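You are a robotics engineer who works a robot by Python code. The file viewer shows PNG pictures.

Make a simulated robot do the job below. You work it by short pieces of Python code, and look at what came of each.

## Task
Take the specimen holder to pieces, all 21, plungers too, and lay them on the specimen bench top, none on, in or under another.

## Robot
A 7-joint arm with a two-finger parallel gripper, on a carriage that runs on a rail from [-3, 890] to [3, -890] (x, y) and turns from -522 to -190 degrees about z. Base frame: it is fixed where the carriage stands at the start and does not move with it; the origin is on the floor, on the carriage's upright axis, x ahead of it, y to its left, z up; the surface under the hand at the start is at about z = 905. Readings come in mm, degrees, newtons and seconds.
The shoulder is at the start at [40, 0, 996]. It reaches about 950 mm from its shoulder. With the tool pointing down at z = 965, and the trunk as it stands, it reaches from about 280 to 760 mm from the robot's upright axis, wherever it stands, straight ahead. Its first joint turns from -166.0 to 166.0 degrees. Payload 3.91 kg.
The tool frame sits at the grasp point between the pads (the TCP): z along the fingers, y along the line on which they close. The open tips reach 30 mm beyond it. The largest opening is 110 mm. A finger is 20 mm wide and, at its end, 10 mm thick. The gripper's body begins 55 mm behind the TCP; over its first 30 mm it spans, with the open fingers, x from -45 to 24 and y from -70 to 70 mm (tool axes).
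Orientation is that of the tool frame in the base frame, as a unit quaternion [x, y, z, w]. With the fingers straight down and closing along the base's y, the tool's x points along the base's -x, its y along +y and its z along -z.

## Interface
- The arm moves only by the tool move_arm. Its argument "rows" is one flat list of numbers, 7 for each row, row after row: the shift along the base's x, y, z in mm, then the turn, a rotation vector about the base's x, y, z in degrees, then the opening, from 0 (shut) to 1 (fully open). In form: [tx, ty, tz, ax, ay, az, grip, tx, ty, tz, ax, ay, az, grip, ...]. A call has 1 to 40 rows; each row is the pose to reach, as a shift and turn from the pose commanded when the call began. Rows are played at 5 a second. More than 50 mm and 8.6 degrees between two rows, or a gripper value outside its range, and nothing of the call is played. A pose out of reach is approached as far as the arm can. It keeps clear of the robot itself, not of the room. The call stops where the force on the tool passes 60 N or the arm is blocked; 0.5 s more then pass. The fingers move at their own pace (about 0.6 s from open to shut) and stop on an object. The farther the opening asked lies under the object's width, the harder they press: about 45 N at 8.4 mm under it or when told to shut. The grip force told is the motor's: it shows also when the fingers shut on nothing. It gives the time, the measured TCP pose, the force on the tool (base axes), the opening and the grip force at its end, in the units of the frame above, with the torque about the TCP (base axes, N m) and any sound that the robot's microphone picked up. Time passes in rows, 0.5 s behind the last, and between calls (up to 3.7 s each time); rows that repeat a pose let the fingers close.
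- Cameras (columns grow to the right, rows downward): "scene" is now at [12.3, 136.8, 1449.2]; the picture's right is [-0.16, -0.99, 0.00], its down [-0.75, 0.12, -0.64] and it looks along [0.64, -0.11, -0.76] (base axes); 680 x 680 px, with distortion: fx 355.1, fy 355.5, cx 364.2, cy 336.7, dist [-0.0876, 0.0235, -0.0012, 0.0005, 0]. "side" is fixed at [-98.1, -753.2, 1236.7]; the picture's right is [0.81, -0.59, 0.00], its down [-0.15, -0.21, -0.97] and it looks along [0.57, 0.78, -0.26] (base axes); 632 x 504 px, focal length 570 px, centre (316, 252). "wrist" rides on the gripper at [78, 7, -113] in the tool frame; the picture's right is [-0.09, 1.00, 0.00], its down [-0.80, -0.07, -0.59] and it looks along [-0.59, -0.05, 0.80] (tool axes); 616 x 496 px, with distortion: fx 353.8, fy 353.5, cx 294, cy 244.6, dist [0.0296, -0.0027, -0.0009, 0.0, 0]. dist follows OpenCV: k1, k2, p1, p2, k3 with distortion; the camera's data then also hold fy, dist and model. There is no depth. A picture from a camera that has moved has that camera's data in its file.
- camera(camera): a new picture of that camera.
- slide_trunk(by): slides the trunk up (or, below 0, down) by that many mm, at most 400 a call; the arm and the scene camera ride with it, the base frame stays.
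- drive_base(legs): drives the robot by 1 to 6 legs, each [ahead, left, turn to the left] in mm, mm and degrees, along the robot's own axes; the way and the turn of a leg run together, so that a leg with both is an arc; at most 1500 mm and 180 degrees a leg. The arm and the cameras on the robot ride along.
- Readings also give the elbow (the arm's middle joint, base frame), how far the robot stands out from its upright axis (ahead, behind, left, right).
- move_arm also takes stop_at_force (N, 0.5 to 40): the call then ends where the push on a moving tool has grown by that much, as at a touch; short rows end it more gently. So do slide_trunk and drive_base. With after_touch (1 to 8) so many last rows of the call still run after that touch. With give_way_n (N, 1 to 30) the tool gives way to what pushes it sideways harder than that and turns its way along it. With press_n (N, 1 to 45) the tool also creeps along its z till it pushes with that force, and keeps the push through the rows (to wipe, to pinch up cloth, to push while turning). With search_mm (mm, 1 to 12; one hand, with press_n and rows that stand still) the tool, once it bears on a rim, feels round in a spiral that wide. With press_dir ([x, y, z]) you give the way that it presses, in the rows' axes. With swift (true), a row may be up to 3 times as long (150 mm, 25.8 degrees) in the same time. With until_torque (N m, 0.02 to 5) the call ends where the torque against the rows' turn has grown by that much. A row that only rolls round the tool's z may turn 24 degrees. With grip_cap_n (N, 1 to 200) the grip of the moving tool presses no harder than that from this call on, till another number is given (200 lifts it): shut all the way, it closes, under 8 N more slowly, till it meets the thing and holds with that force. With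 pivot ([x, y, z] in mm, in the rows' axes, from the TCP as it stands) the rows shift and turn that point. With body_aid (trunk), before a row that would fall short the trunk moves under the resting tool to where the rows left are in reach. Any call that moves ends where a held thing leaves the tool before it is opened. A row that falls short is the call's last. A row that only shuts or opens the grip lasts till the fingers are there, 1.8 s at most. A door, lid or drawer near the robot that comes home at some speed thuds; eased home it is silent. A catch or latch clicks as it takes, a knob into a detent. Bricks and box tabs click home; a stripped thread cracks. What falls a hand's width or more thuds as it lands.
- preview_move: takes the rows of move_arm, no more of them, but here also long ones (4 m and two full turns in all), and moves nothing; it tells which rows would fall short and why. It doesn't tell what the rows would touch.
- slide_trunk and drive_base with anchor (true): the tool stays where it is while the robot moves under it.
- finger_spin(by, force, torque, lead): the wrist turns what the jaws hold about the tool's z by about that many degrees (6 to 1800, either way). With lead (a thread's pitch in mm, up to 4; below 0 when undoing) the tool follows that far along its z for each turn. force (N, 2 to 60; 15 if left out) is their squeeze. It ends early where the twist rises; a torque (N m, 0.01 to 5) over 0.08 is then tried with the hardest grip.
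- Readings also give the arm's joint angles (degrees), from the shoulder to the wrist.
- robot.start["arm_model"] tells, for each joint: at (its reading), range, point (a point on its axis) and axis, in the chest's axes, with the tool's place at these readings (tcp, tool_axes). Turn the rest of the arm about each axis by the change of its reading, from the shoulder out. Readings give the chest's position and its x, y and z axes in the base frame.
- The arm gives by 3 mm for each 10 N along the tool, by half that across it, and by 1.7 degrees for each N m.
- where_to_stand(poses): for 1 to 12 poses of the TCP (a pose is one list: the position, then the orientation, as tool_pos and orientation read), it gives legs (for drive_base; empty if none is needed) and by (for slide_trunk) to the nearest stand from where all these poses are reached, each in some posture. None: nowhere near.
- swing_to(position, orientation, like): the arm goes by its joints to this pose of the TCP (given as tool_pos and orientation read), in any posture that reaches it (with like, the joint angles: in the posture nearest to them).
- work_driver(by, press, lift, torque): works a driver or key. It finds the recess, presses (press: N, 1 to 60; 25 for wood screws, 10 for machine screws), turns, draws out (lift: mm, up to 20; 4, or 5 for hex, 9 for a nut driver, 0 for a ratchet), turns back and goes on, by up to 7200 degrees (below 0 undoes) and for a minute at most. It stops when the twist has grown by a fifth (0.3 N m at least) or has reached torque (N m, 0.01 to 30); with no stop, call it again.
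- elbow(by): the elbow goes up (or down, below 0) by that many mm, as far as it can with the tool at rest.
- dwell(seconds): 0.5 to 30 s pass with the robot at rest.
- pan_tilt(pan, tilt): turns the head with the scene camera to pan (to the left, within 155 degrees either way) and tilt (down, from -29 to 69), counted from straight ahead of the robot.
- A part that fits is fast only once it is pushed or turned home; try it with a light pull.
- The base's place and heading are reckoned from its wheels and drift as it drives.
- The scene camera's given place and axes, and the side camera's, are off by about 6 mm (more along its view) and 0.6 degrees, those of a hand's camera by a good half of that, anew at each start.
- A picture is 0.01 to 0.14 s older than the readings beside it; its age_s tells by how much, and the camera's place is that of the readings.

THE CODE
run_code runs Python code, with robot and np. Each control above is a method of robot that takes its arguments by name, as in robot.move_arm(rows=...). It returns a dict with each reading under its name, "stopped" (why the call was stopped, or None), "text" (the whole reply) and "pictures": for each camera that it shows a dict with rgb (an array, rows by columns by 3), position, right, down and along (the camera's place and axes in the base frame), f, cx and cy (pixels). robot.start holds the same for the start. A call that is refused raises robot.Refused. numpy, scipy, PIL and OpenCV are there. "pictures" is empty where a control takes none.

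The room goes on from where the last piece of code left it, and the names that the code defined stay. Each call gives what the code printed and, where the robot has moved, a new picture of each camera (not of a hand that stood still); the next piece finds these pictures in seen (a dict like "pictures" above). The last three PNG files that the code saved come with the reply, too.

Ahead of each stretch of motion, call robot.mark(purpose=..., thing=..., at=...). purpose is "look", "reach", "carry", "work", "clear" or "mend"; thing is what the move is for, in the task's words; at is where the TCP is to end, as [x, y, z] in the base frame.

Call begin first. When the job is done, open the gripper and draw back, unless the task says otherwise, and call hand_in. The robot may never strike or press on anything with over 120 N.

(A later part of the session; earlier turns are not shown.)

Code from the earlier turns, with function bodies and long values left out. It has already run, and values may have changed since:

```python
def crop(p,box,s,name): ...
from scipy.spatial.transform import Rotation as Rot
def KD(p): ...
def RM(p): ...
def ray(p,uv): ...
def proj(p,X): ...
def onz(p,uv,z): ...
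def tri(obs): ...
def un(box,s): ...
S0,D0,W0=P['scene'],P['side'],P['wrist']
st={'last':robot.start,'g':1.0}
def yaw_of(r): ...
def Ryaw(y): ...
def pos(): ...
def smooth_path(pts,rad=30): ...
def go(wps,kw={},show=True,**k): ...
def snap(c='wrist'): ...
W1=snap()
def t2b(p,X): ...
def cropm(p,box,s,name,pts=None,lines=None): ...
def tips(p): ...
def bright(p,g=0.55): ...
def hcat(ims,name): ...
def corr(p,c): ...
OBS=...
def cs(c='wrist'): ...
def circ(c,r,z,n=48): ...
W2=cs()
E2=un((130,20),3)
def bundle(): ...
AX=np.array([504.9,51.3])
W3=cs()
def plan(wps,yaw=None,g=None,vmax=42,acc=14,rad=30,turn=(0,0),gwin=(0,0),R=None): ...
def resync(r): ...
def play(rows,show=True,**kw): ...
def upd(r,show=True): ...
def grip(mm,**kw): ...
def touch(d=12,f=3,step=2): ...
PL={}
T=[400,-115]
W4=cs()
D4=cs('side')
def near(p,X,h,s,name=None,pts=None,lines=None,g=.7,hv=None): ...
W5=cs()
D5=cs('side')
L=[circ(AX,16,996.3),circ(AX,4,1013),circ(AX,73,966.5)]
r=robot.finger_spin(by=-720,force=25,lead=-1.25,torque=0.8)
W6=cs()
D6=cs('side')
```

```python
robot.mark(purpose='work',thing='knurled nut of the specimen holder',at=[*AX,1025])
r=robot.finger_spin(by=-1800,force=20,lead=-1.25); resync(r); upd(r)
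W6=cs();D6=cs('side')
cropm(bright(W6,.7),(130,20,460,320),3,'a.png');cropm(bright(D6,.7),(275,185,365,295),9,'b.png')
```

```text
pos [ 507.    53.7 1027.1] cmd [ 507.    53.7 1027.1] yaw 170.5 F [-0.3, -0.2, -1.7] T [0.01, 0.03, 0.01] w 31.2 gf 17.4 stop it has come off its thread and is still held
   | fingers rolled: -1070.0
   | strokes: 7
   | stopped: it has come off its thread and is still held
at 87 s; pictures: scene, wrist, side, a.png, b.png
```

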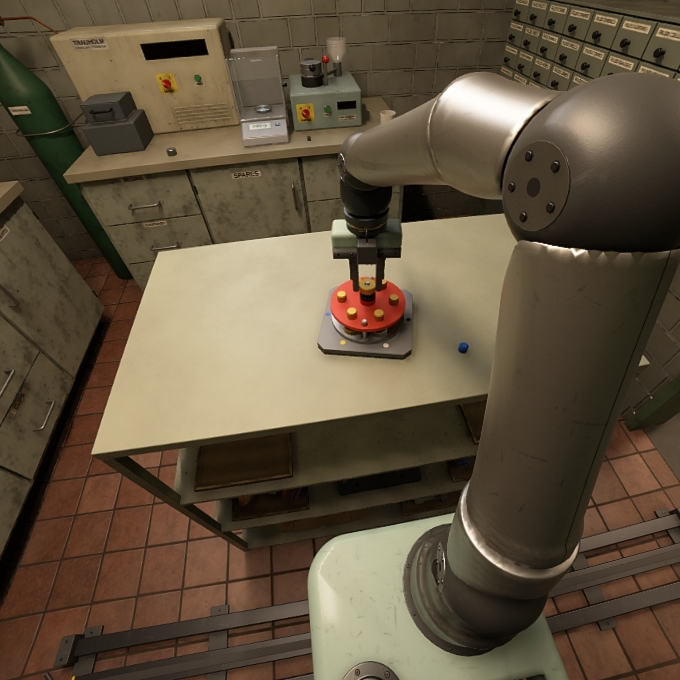

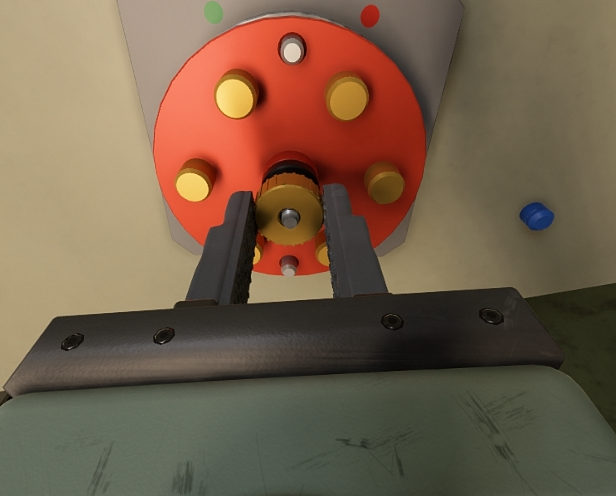

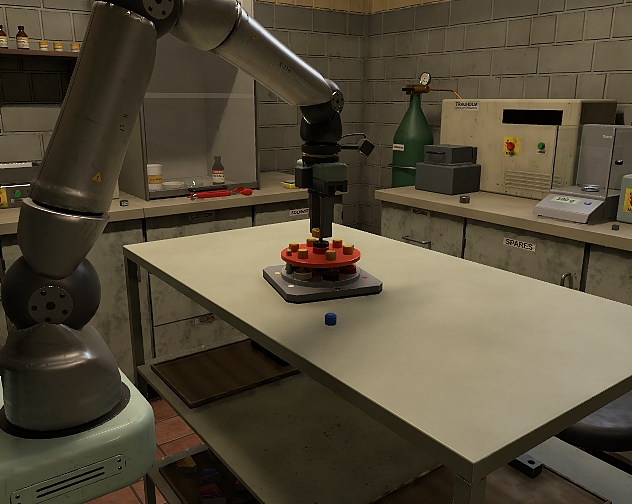

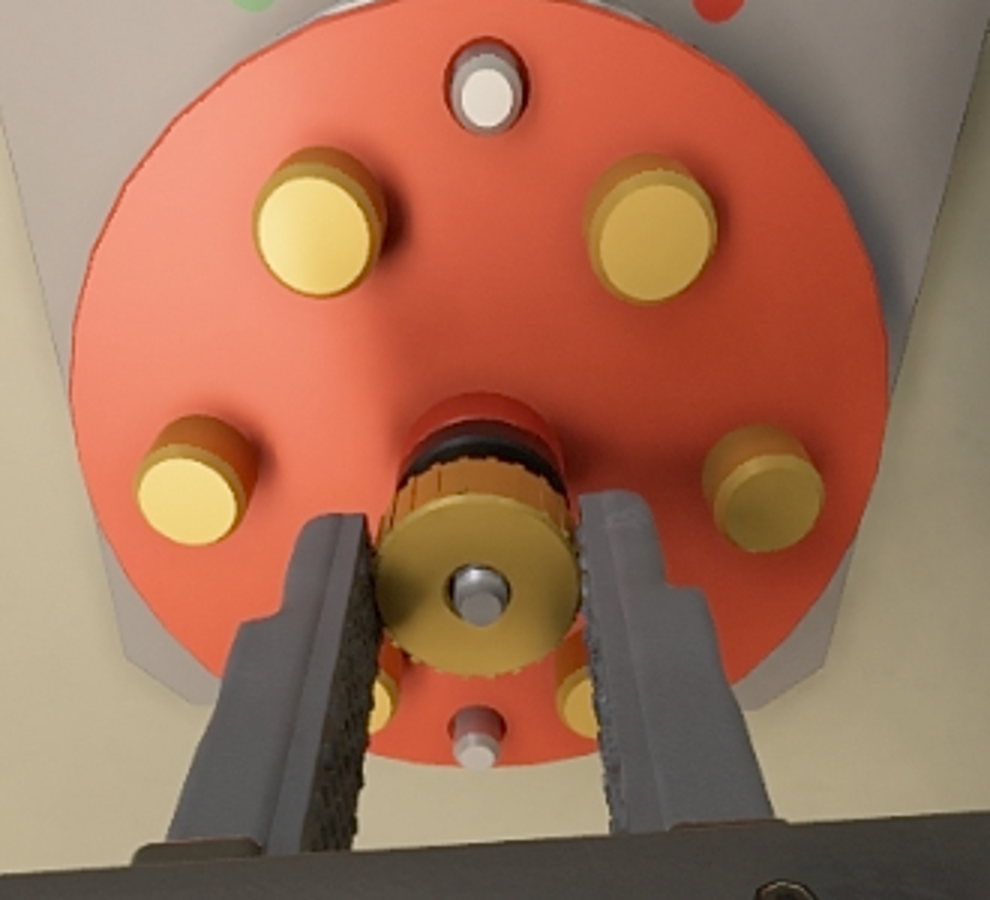

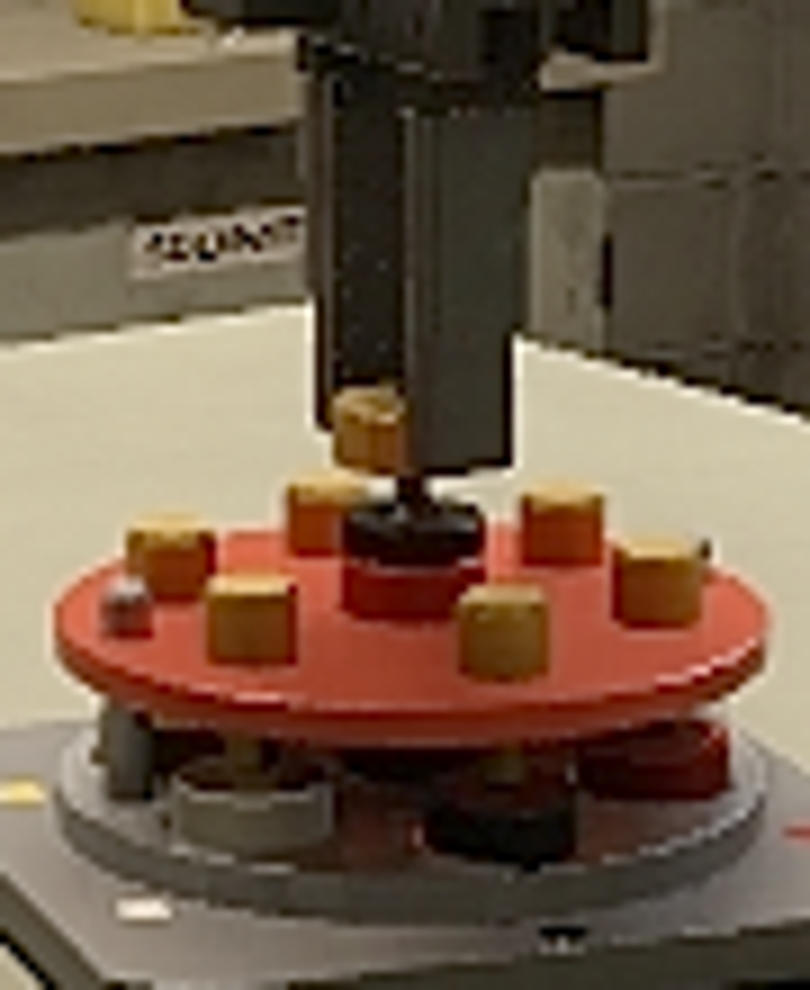

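```python
print(r['text'])
print((Rot.from_quat(r['orientation'])).apply([0,0,1])*57.3)
for p in (W0,W1,W2['raw'],W3['raw'],W4['raw'],W5['raw'],W6['raw']):
    Rt=Rot.from_quat(p['q']).inv()
    with np.printoptions(precision=4): print(Rt.apply(p['position']-p['tcp']),Rt.apply(p['along']),p['q'])
for k,uv in {'pl_far':(313,235),'pl_red':(653,245),'pl_blue':(187,502),'pl_black':(766,510),'pin_far':(487,98),'pin_near':(476,755),'stud':(480,608)}.items():
    OBS.append(('wrist',W6['raw'],k,E2(*uv),0.5))
for k,uv in {'pl_yellow':(711,311),'pl_white':(357,243),'pl_black':(168,496),'pl_far':(571,767),'pin_far':(427,800),'pin_near':(564,133),'dot_y':(792,59),'stud':(481,664)}.items():
    OBS.append(('wrist',W5['raw'],k,E2(*uv),0.5))
CAL,X,s=bundle()
for k,v in X.items(): print(k,v)
ctr=np.mean([v for k,v in X.items() if k.startswith('pl_')],0);print(ctr)
```

```text
clock: 86.8
tool_pos: [507.0, 53.7, 1027.1]
orientation: [0.997, -0.083, 0.0, 0.002]
force: [-0.3, -0.2, -1.7]
wrist_torque: [0.01, 0.03, 0.01]
width: 31.2
gripper_force: 17.4
joint angles: [14.4, 15.3, 25.0, 101.8, -7.3, 64.5, -157.6]
elbow: [172.2, -18.5, 1353.2]
trunk travel left (down, up): [-441.0, 149.0]
robot x, y, heading: [-2.1, 1.2, -0.1]
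stands out: [609.0, 209.0, 1100.0, 1100.0]
chest position: [0.1, -0.1, 996.7]
chest axes: [[1.0, 0.0, 0.0], [0.0, 1.0, 0.0], [0.0, 0.0, 1.0]]
head pan, tilt: [-9.4, 49.9]
fingers rolled: -1070.0
strokes: 7
stopped: it has come off its thread and is still held
[ -0.   -0.2 -57.3]
[  78.117     8.4438 -113.1   ] [-0.5929 -0.0525  0.8036] [0.001 1.    0.    0.   ]
[  79.2771    7.2459 -111.5307] [-0.5932 -0.0533  0.8033] [0.    1.    0.002 0.001]
[  79.2841    7.8037 -113.7318] [-0.5918 -0.0529  0.8044] [-0.001  1.    -0.002  0.   ]
[  79.        6.7507 -112.3279] [-0.5926 -0.0504  0.804 ] [ 0.     1.    -0.002  0.   ]
[  78.2849    7.4029 -113.4302] [-0.5919 -0.0512  0.8044] [-0.001  1.    -0.002  0.   ]
[  79.6    6.6 -114.9] [-0.5898 -0.0522  0.8058] [0. 1. 0. 0.]
[  77.987     8.1728 -114.3425] [-0.5927 -0.0525  0.8037] [ 0.997 -0.083  0.     0.002]
{'scene': array([-2.02,  3.67,  9.63, -0.49,  0.1 , -0.71]), 'side': array([ 1.45, -0.3 , -0.52, -0.05, -0.04,  0.26]), 'wrist': array([ 1.23, -2.92, -5.04, -0.14, -0.15, -0.16])} [ 9.92 29.93  0.82] rms 0.785709042511195
[[ 366.7  211.8 1285.8]
 [ 504.    51.2 1033.5]
 [ 505.5   51.6 1015.3]
 [ 507.    53.7 1027.1]
 [ 507.2   50.3 1100.6]]
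[[ 0.21 -0.07  0.06 -0.04 -0.01  0.01 -0.08]
 [-0.09 -0.49  0.24 -0.03  0.05 -0.02  0.36]
 [ 0.44  0.63 -1.11  0.05 -0.01 -0.02  0.  ]
 [-0.68 -1.02  0.02 -0.1   0.01  0.05  0.  ]
 [ 0.    0.93  0.46  0.14 -0.08  0.02  0.03]]
c1 [301.5 544.  904.2]
c2 [855.2 544.6 904.2]
cap [ 505.8   51.7 1018. ]
dot_b [528.5 129.8 921.9]
dot_k [483.2 -27.1 921.9]
dot_w [426.8  31.  921.9]
dot_y [449.  110.  921.9]
pin_far [563.8  35.2 975.8]
pin_near [447.5  68.1 975.2]
pl_black [492.    4.3 980.7]
pl_blue [519.   99.4 980.8]
pl_far [553.8  63.9 980.5]
pl_red [540.   16.3 980.7]
pl_white [457.3  39.5 980.8]
pl_yellow [470.7  87.2 981.1]
stud [ 505.5   51.8 1012.8]
[505.5  51.8 980.8]
at 87 s; pictures: none, as the robot has not moved
```

```python
AX=np.array([505.5,51.8]);ZB=904.4
st['cmd']=np.array([506.4,52.8,1027.2]);st['g']=0
T=[470,-125];PL['nut']=T
robot.mark(purpose='carry',thing='knurled nut of the specimen holder',at=[*T,937])
r=play([[-.6,-.7,z,0,0,0,0] for z in (3,8,13,18,23,28)],stop_at_force=12)
if not r['stopped']:
    r=go([[*AX,1064],[*T,1064],[*T,942]],yaw=85,rad=[9,70],turn=(5,15))
    r=touch(10,2.5)
W4=cs();D4=cs('side')
near(D4,[*T,915],40,10,'a.png',tips(D4));cropm(bright(D4,.7),(275,215,365,295),11,'b.png')
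```

```text
pos [ 507.2   51.  1053.9] cmd [ 506.1   51.8 1054.9] yaw 170.5 F [0.2, 0.0, 0.4] T [-0.04, -0.01, 0.0] w 30.7 gf 43.0 stop None
pos [ 469.1 -126.2  942. ] cmd [ 469.8 -125.3  942. ] yaw 85.0 F [-1.4, -0.4, -1.2] T [-0.06, 0.01, 0.0] w 30.7 gf 43.2 stop None
pos [ 469.9 -124.3  937.3] cmd [ 469.9 -124.3  937.3] yaw 85.0 F [-0.6, 0.1, 0.8] T [-0.02, 0.0, 0.02] w 30.7 gf 43.2 stop stopped in row 5: the force on the tool changed by as much as was asked; the commanded pose now lies on the row's line, as far along as the tool got
   | stopped in row 5: the force on the tool changed by as much as was asked; the commanded pose now lies on the row's line, as far along as the tool got
a.png box (329, 270, 409, 350) s 10
at 93 s; pictures: scene, wrist, side, a.png, b.png
```

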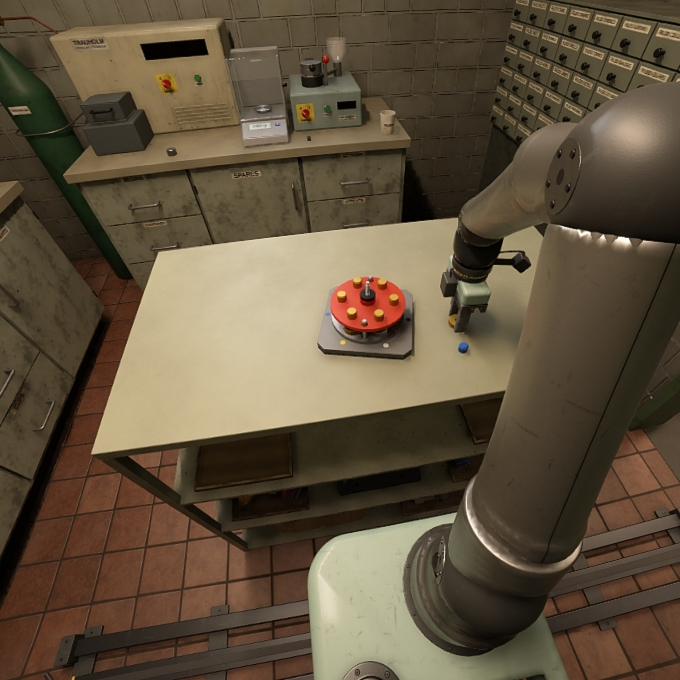

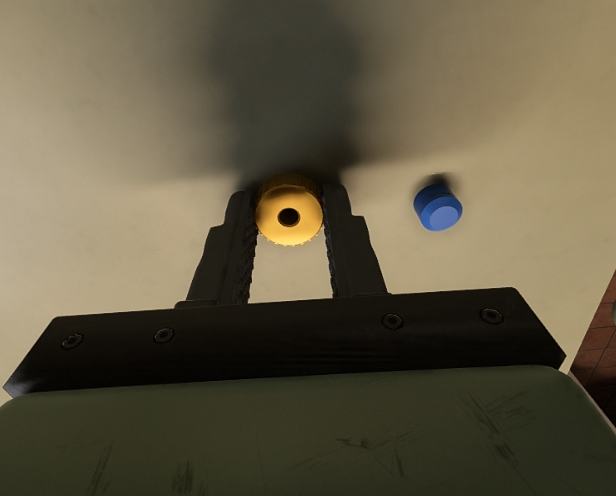

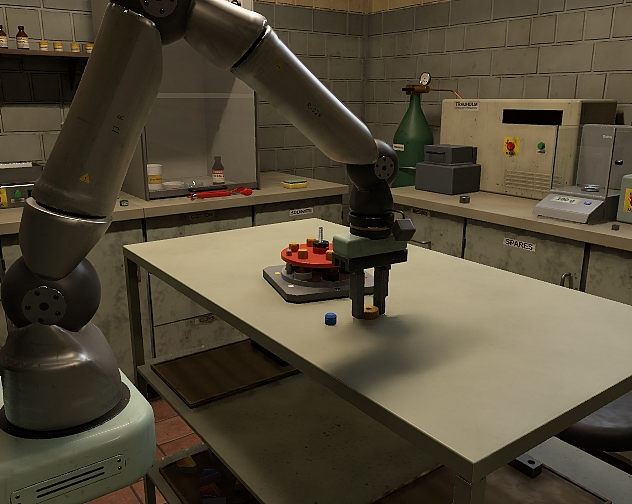

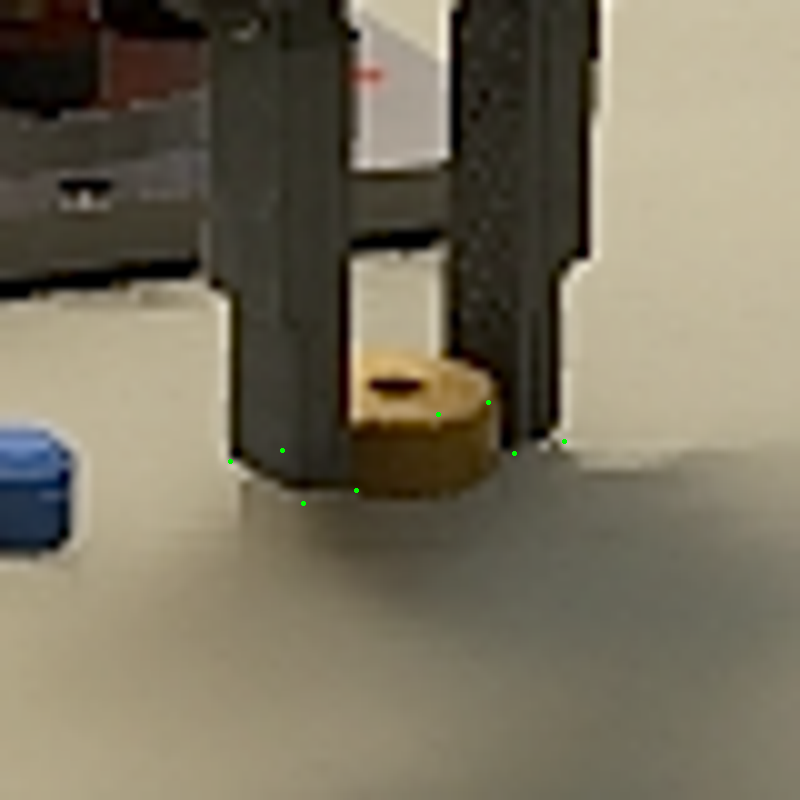

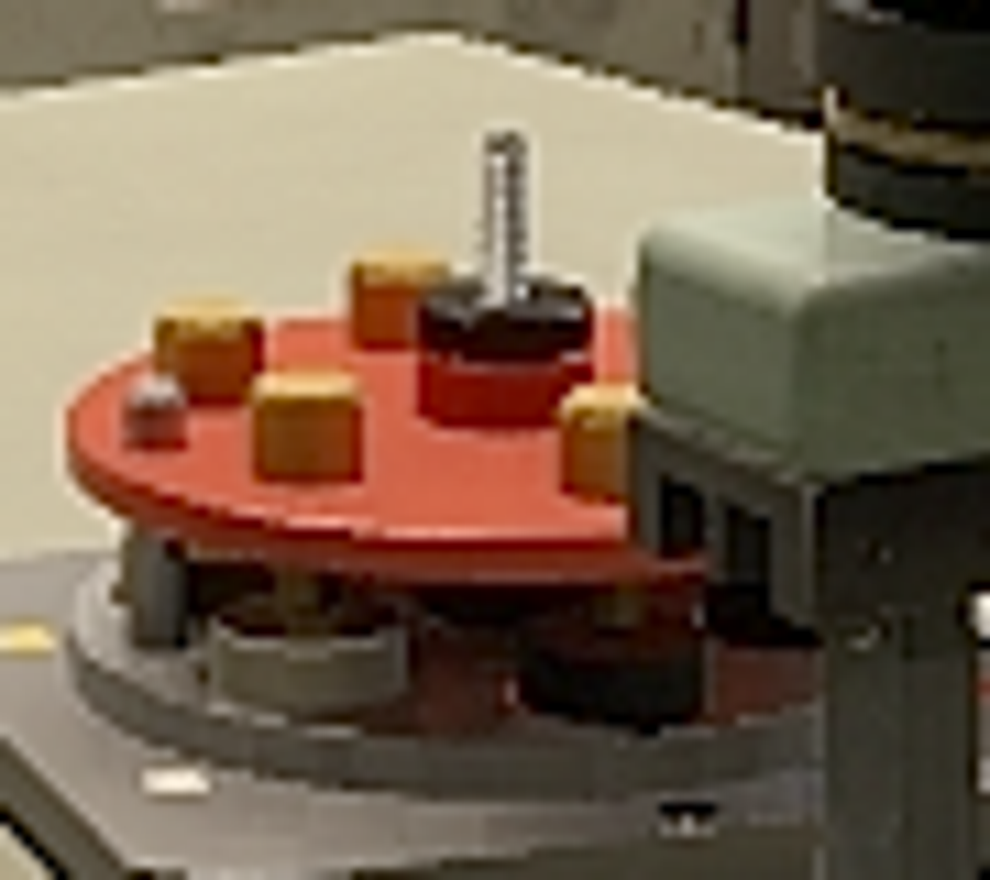

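```python
st['R']=Ryaw(85);st['cmd'][:2]=[469.8,-125]
robot.mark(purpose='clear',thing='knurled nut of the specimen holder',at=[*T,937])
r=grip(42)
robot.mark(purpose='reach',thing='black washer of the specimen holder',at=[*AX,1008.5])
r=go([[*T,1062],[*AX,1062],[*AX,1008.5]],yaw=0,rad=[70,22],turn=(20,30))
W5=cs();D5=cs('side')
L=[circ(AX,14,984.3),circ(AX,4,1013),circ(AX,15,966.5)]
cropm(bright(W5,.7),(210,130,370,290),6,'a.png',tips(W5),L);cropm(bright(D5,.7),(275,205,365,295),10,'b.png',tips(D5))
```

```text
pos [ 469.9 -124.3  937.3] cmd [ 469.8 -124.8  937.3] yaw 85.0 F [-0.5, 0.7, -0.3] T [-0.01, 0.0, -0.03] w 41.6 gf 0.0 stop None
   | mean force: [0.16, -0.26, 0.08]
pos [ 505.4   51.6 1008.2] cmd [ 505.5   51.8 1008.4] yaw 0.1 F [-0.5, 0.5, 0.3] T [0.0, 0.02, -0.02] w 41.6 gf 0.0 stop None
at 97 s; pictures: scene, wrist, side, a.png, b.png
```

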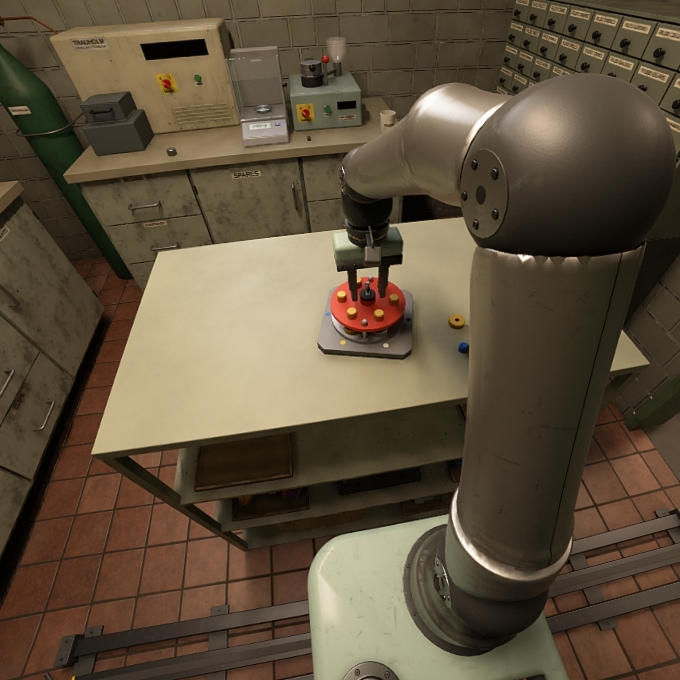

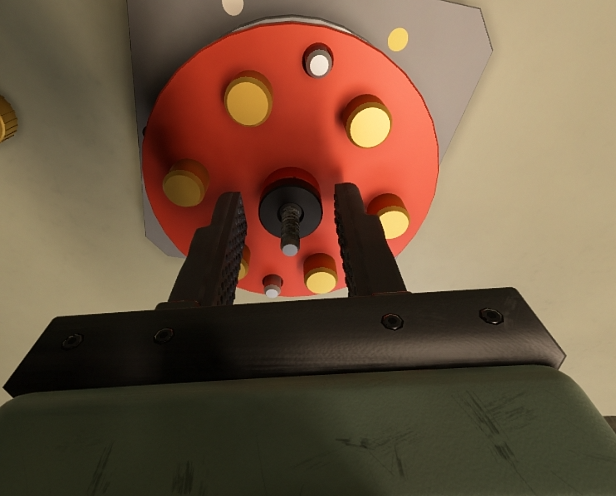

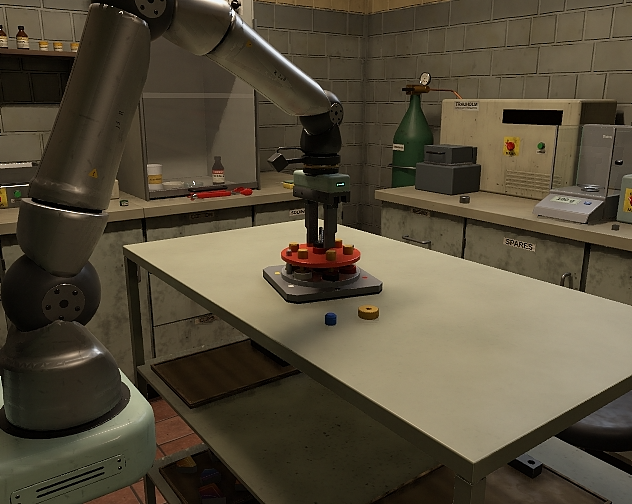

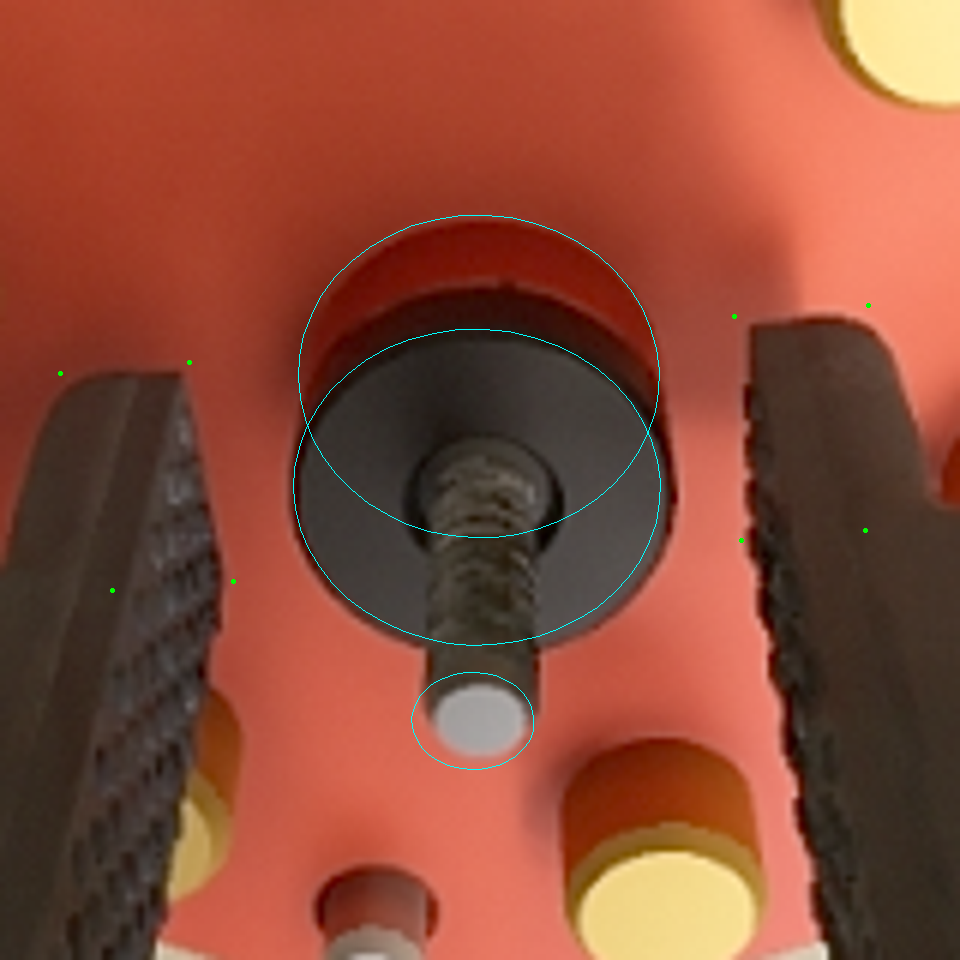

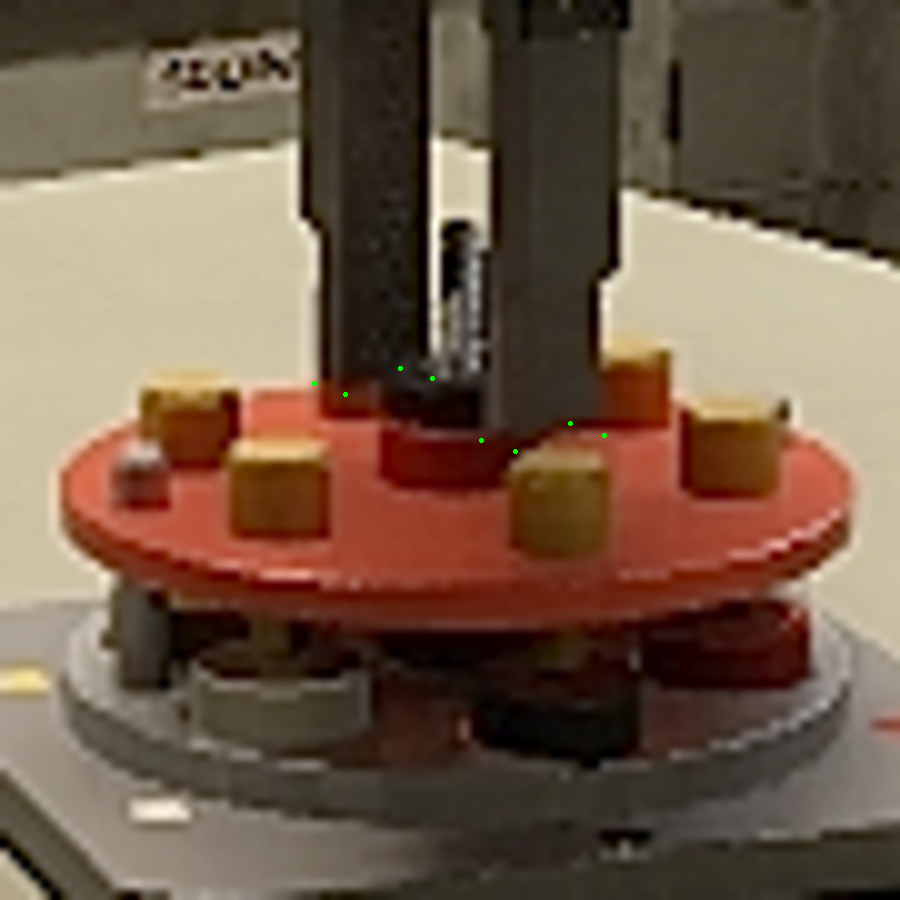

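```python
r=grip(23)
T=[540,-135];PL['washer']=T
robot.mark(purpose='carry',thing='black washer of the specimen holder',at=[*T,937])
def lift(d,f=12): return play([[0,0,z,0,0,0,st['g']] for z in list(np.arange(3,d,5))+[d]],stop_at_force=f)
r=lift(43)
W5=cs();D5=cs('side')
cropm(bright(W5,.7),(210,110,370,270),6,'a.png');cropm(bright(D5,.7),(275,195,365,295),10,'b.png')
```

```text
pos [ 505.3   51.7 1008.1] cmd [ 505.4   51.7 1008.3] yaw 0.2 F [0.3, -0.1, -1.3] T [0.01, -0.02, -0.02] w 28.8 gf 27.2 stop None
   | mean force: [-0.13, -0.06, 0.19]
pos [ 505.8   51.4 1052.9] cmd [ 505.5   51.7 1051.7] yaw 0.1 F [-0.2, -0.1, -0.1] T [0.01, 0.02, -0.01] w 28.8 gf 26.9 stop None
at 101 s; pictures: scene, wrist, side, a.png, b.png
```

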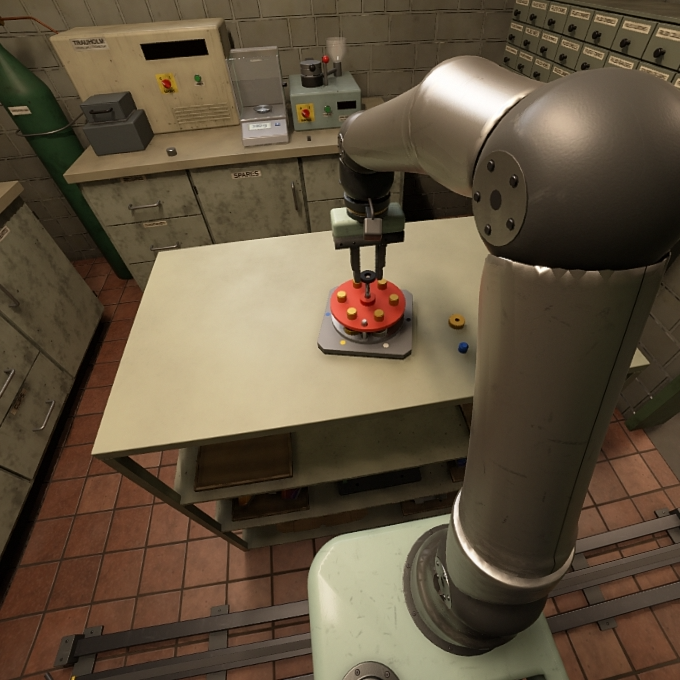

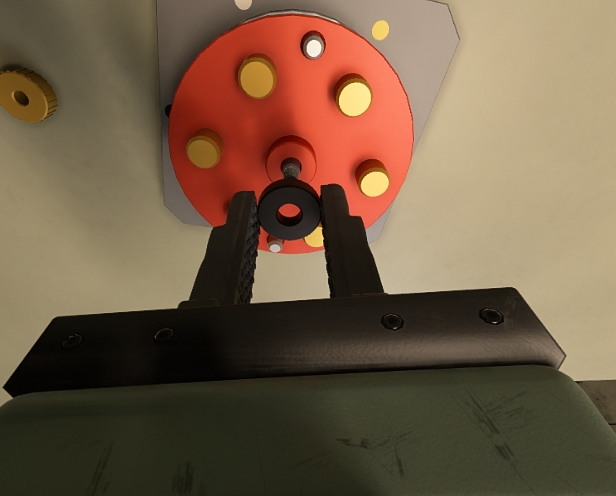

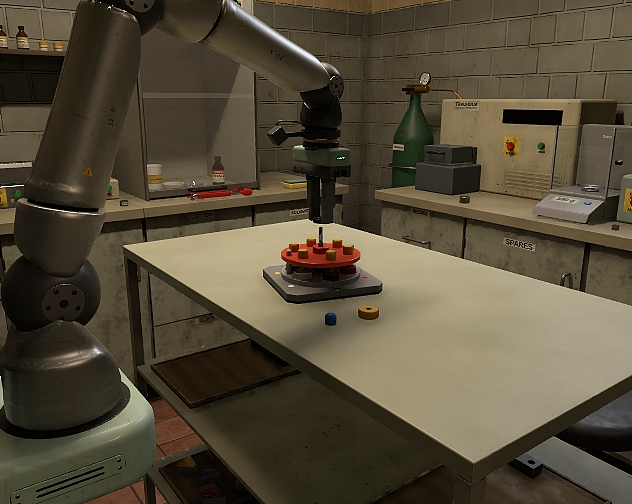

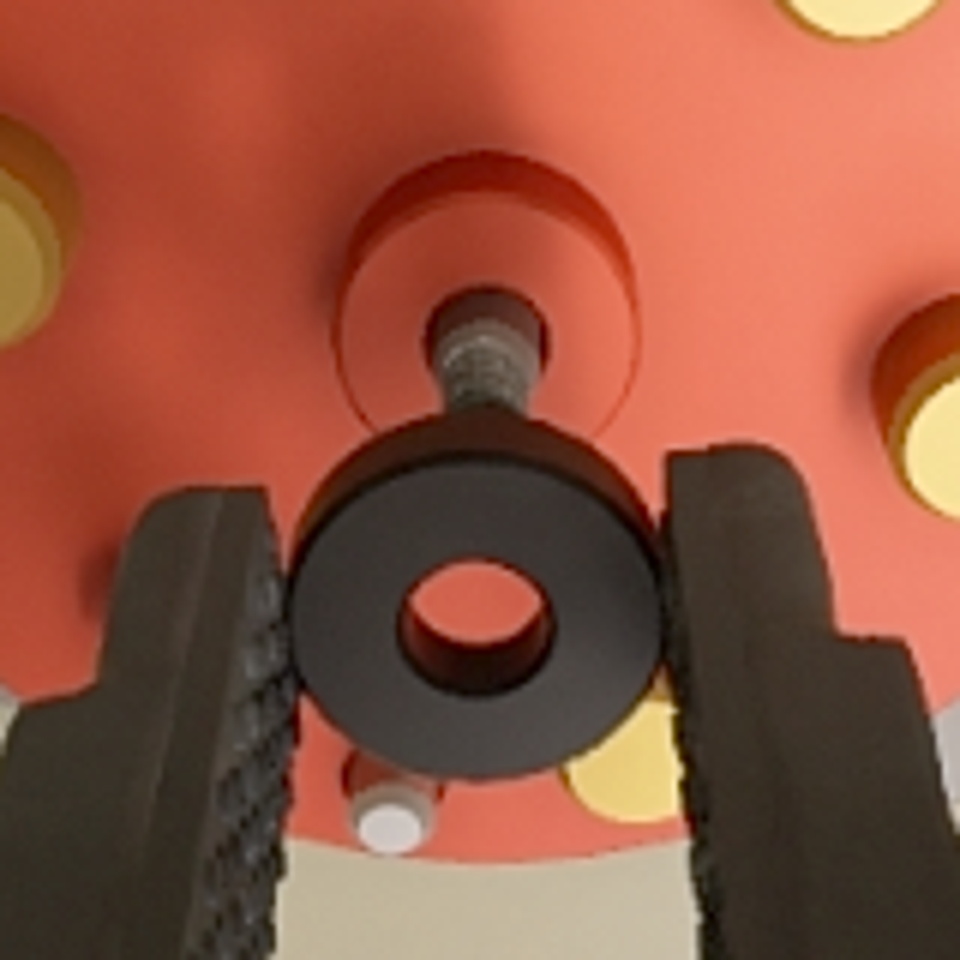

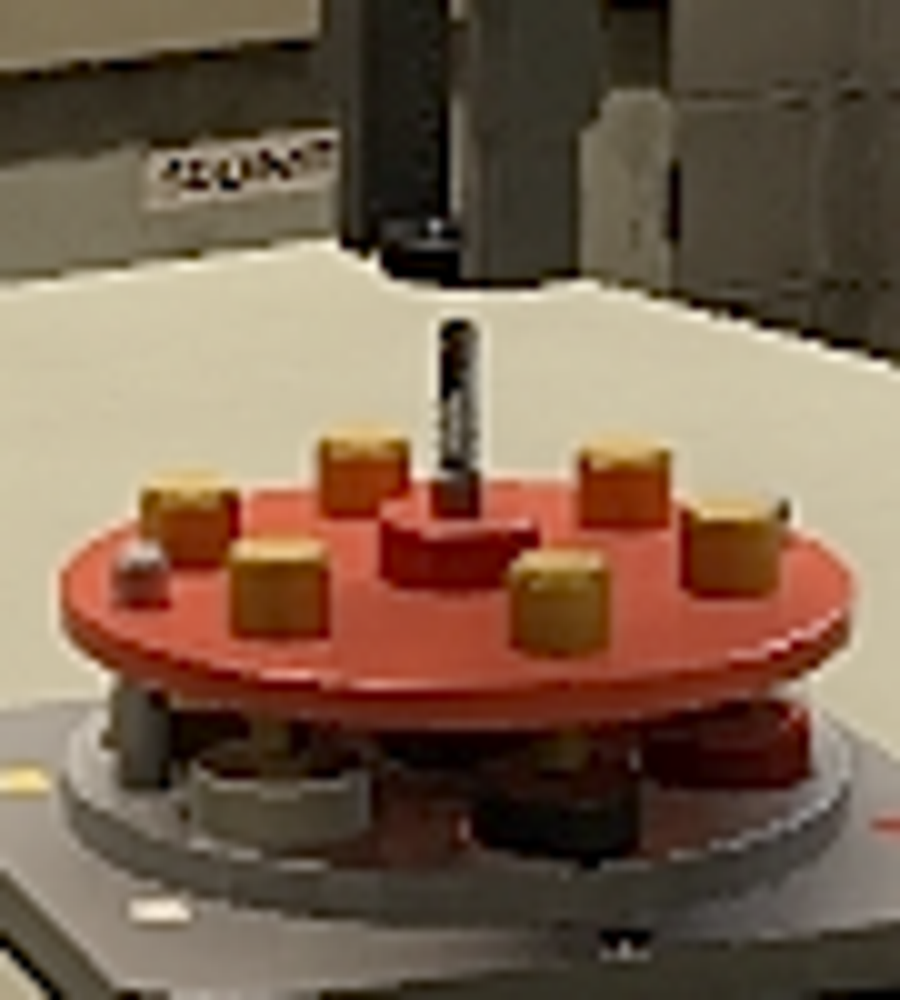

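```python
r=go([[*T,1054],[*T,941]],yaw=0,rad=70)
r=touch(10,2.5)
assert r['stopped']
st['R']=Ryaw(0);st['cmd'][:2]=T
robot.mark(purpose='clear',thing='black washer of the specimen holder',at=[*T,937])
r=grip(40)
G=X['pl_black'][:2]
robot.mark(purpose='reach',thing='plunger',at=[*G,999])
r=go([[*T,1038],[*G,1038],[*G,999]],yaw=0,g=30/110,rad=[55,20],gwin=(40,50))
W5=cs();D5=cs('side')
cropm(bright(W5,.7),(210,130,370,290),6,'a.png',tips(W5),[circ(G,8,980.8)])
```

```text
pos [ 540.4 -135.4  940.5] cmd [ 540.1 -135.1  940.9] yaw 0.1 F [0.6, -0.3, -0.1] T [0.04, -0.02, 0.01] w 28.8 gf 26.9 stop None
pos [ 539.  -136.5  936.2] cmd [ 539.  -136.5  936.2] yaw 0.1 F [0.2, -0.7, 0.0] T [-0.02, -0.02, 0.0] w 28.8 gf 26.9 stop stopped in row 5: the force on the tool changed by as much as was asked; the commanded pose now lies on the row's line, as far along as the tool got
   | stopped in row 5: the force on the tool changed by as much as was asked; the commanded pose now lies on the row's line, as far along as the tool got
pos [ 539.  -136.6  936.2] cmd [ 539.8 -135.4  936.2] yaw 0.0 F [0.0, 0.1, 0.4] T [0.0, 0.02, 0.02] w 39.9 gf 0.0 stop None
   | mean force: [0.29, 0.25, 0.04]
pos [493.3   4.7 999.8] cmd [492.3   4.4 999.2] yaw 0.0 F [0.7, 0.2, -0.7] T [0.01, 0.01, -0.02] w 29.7 gf 0.2 stop None
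at 108 s; pictures: scene, wrist, side, a.png
```

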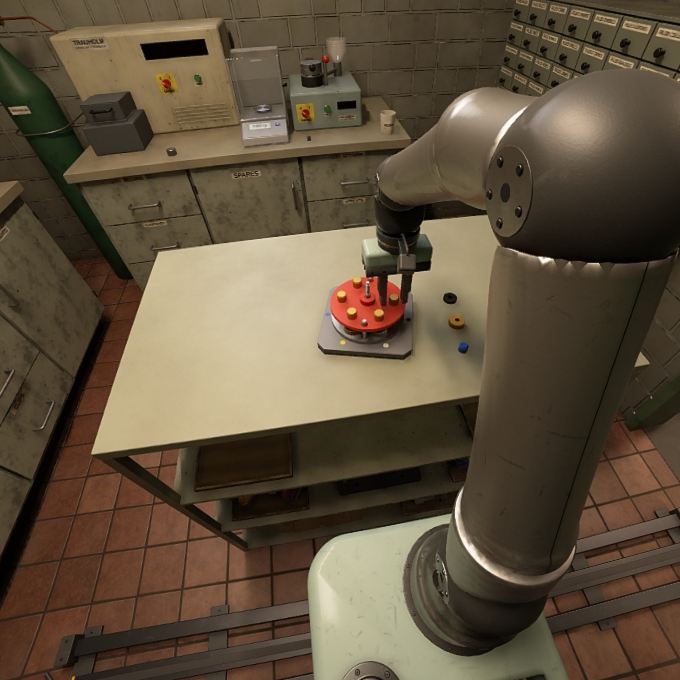

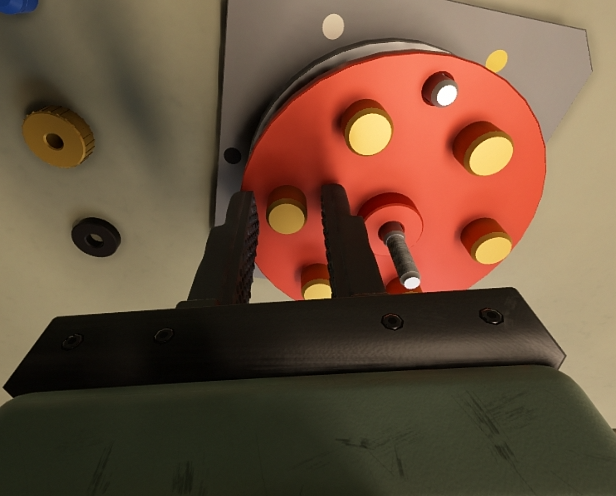

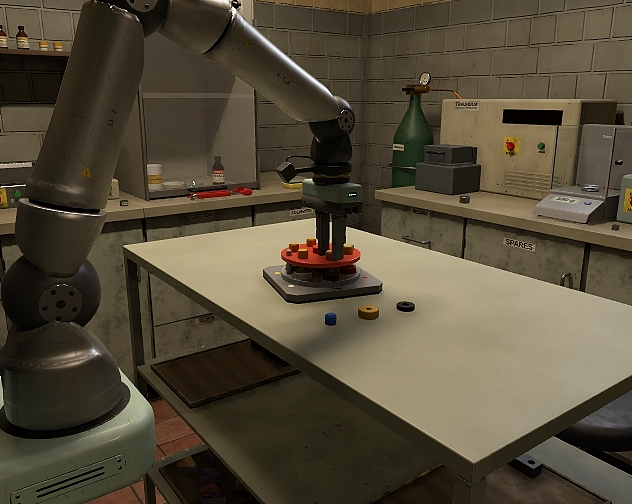

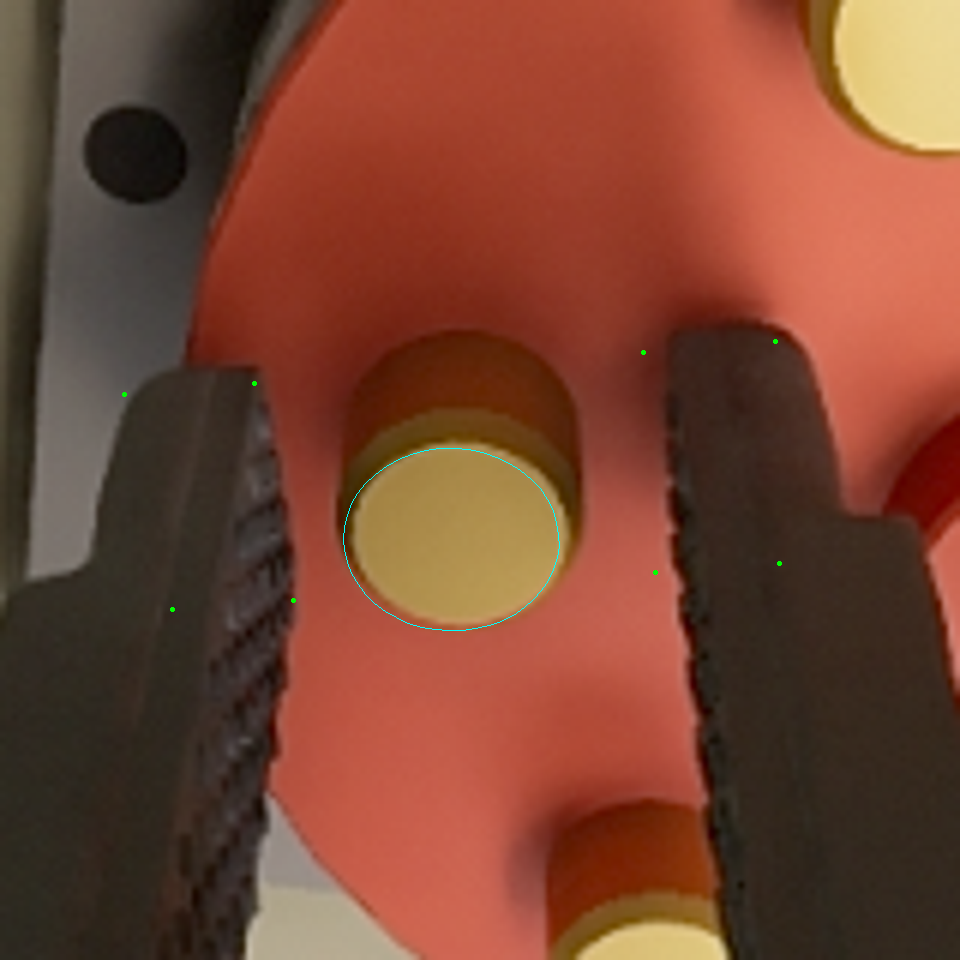

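```python
WP=[W0,W1,W2['raw'],W3['raw'],W4['raw'],W5['raw'],W6['raw']]
def toolcam():
    return {k:np.mean([Rot.from_quat(p['q']).inv().apply(np.array(p[k])-(p['tcp'] if k=='position' else 0)) for p in WP],0) for k in ('position','right','down','along')}
def wc(p=None):
    # wrist picture placed by the tracked pose of the tool
    if p is None: p=snap(); WP.append({k:v for k,v in p.items() if k!='rgb'})
    tc=toolcam(); q=dict(p)
    for k in tc: q[k]=st['R'].apply(tc[k])+(st['cmd'] if k=='position' else 0)
    q['tcp']=st['cmd'].copy();q['q']=st['R'].as_quat()
    q=corr(q,CAL['wrist']);q['raw']=p;return q
print(toolcam())
w=wc(W5['raw']);E3=un((210,130),6)
d=onz(w,E3(461,533),980.8)[:2]-st['cmd'][:2];print(d)
d=np.clip(d,-1.2,1.2)
r=play([[*d,0,0,0,0,22/110],[*d,0,0,0,0,12/110]])
robot.mark(purpose='carry',thing='plunger',at=[380,290,961])
r=lift(38)
W5=wc();D5=cs('side');S5=cs('scene')
cropm(bright(W5,.7),(210,110,370,270),6,'a.png');cropm(bright(D5,.7),(295,205,365,285),13,'b.png',tips(D5));near(S5,[*G,990],30,14,'c.png')
```

```text
{'position': array([  79. ,    7.9, -113.1]), 'right': array([-0.1,  1. ,  0. ]), 'down': array([-0.8, -0.1, -0.6]), 'along': array([-0.6, -0.1,  0.8])}
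[-0.8 -0.8]
pos [491.9   2.6 998.9] cmd [491.6   3.4 999.1] yaw 0.0 F [-0.3, 0.2, 0.7] T [-0.03, 0.01, 0.0] w 17.6 gf 26.6 stop None
   | heard: pop
pos [ 491.2    3.7 1035.9] cmd [ 491.5    3.5 1036.8] yaw 0.0 F [-0.3, 0.8, -1.9] T [0.03, -0.04, 0.02] w 17.6 gf 26.8 stop None
c.png box (363, 263, 423, 323) s 14
at 110 s; pictures: scene, wrist, side, a.png, b.png, c.png
```

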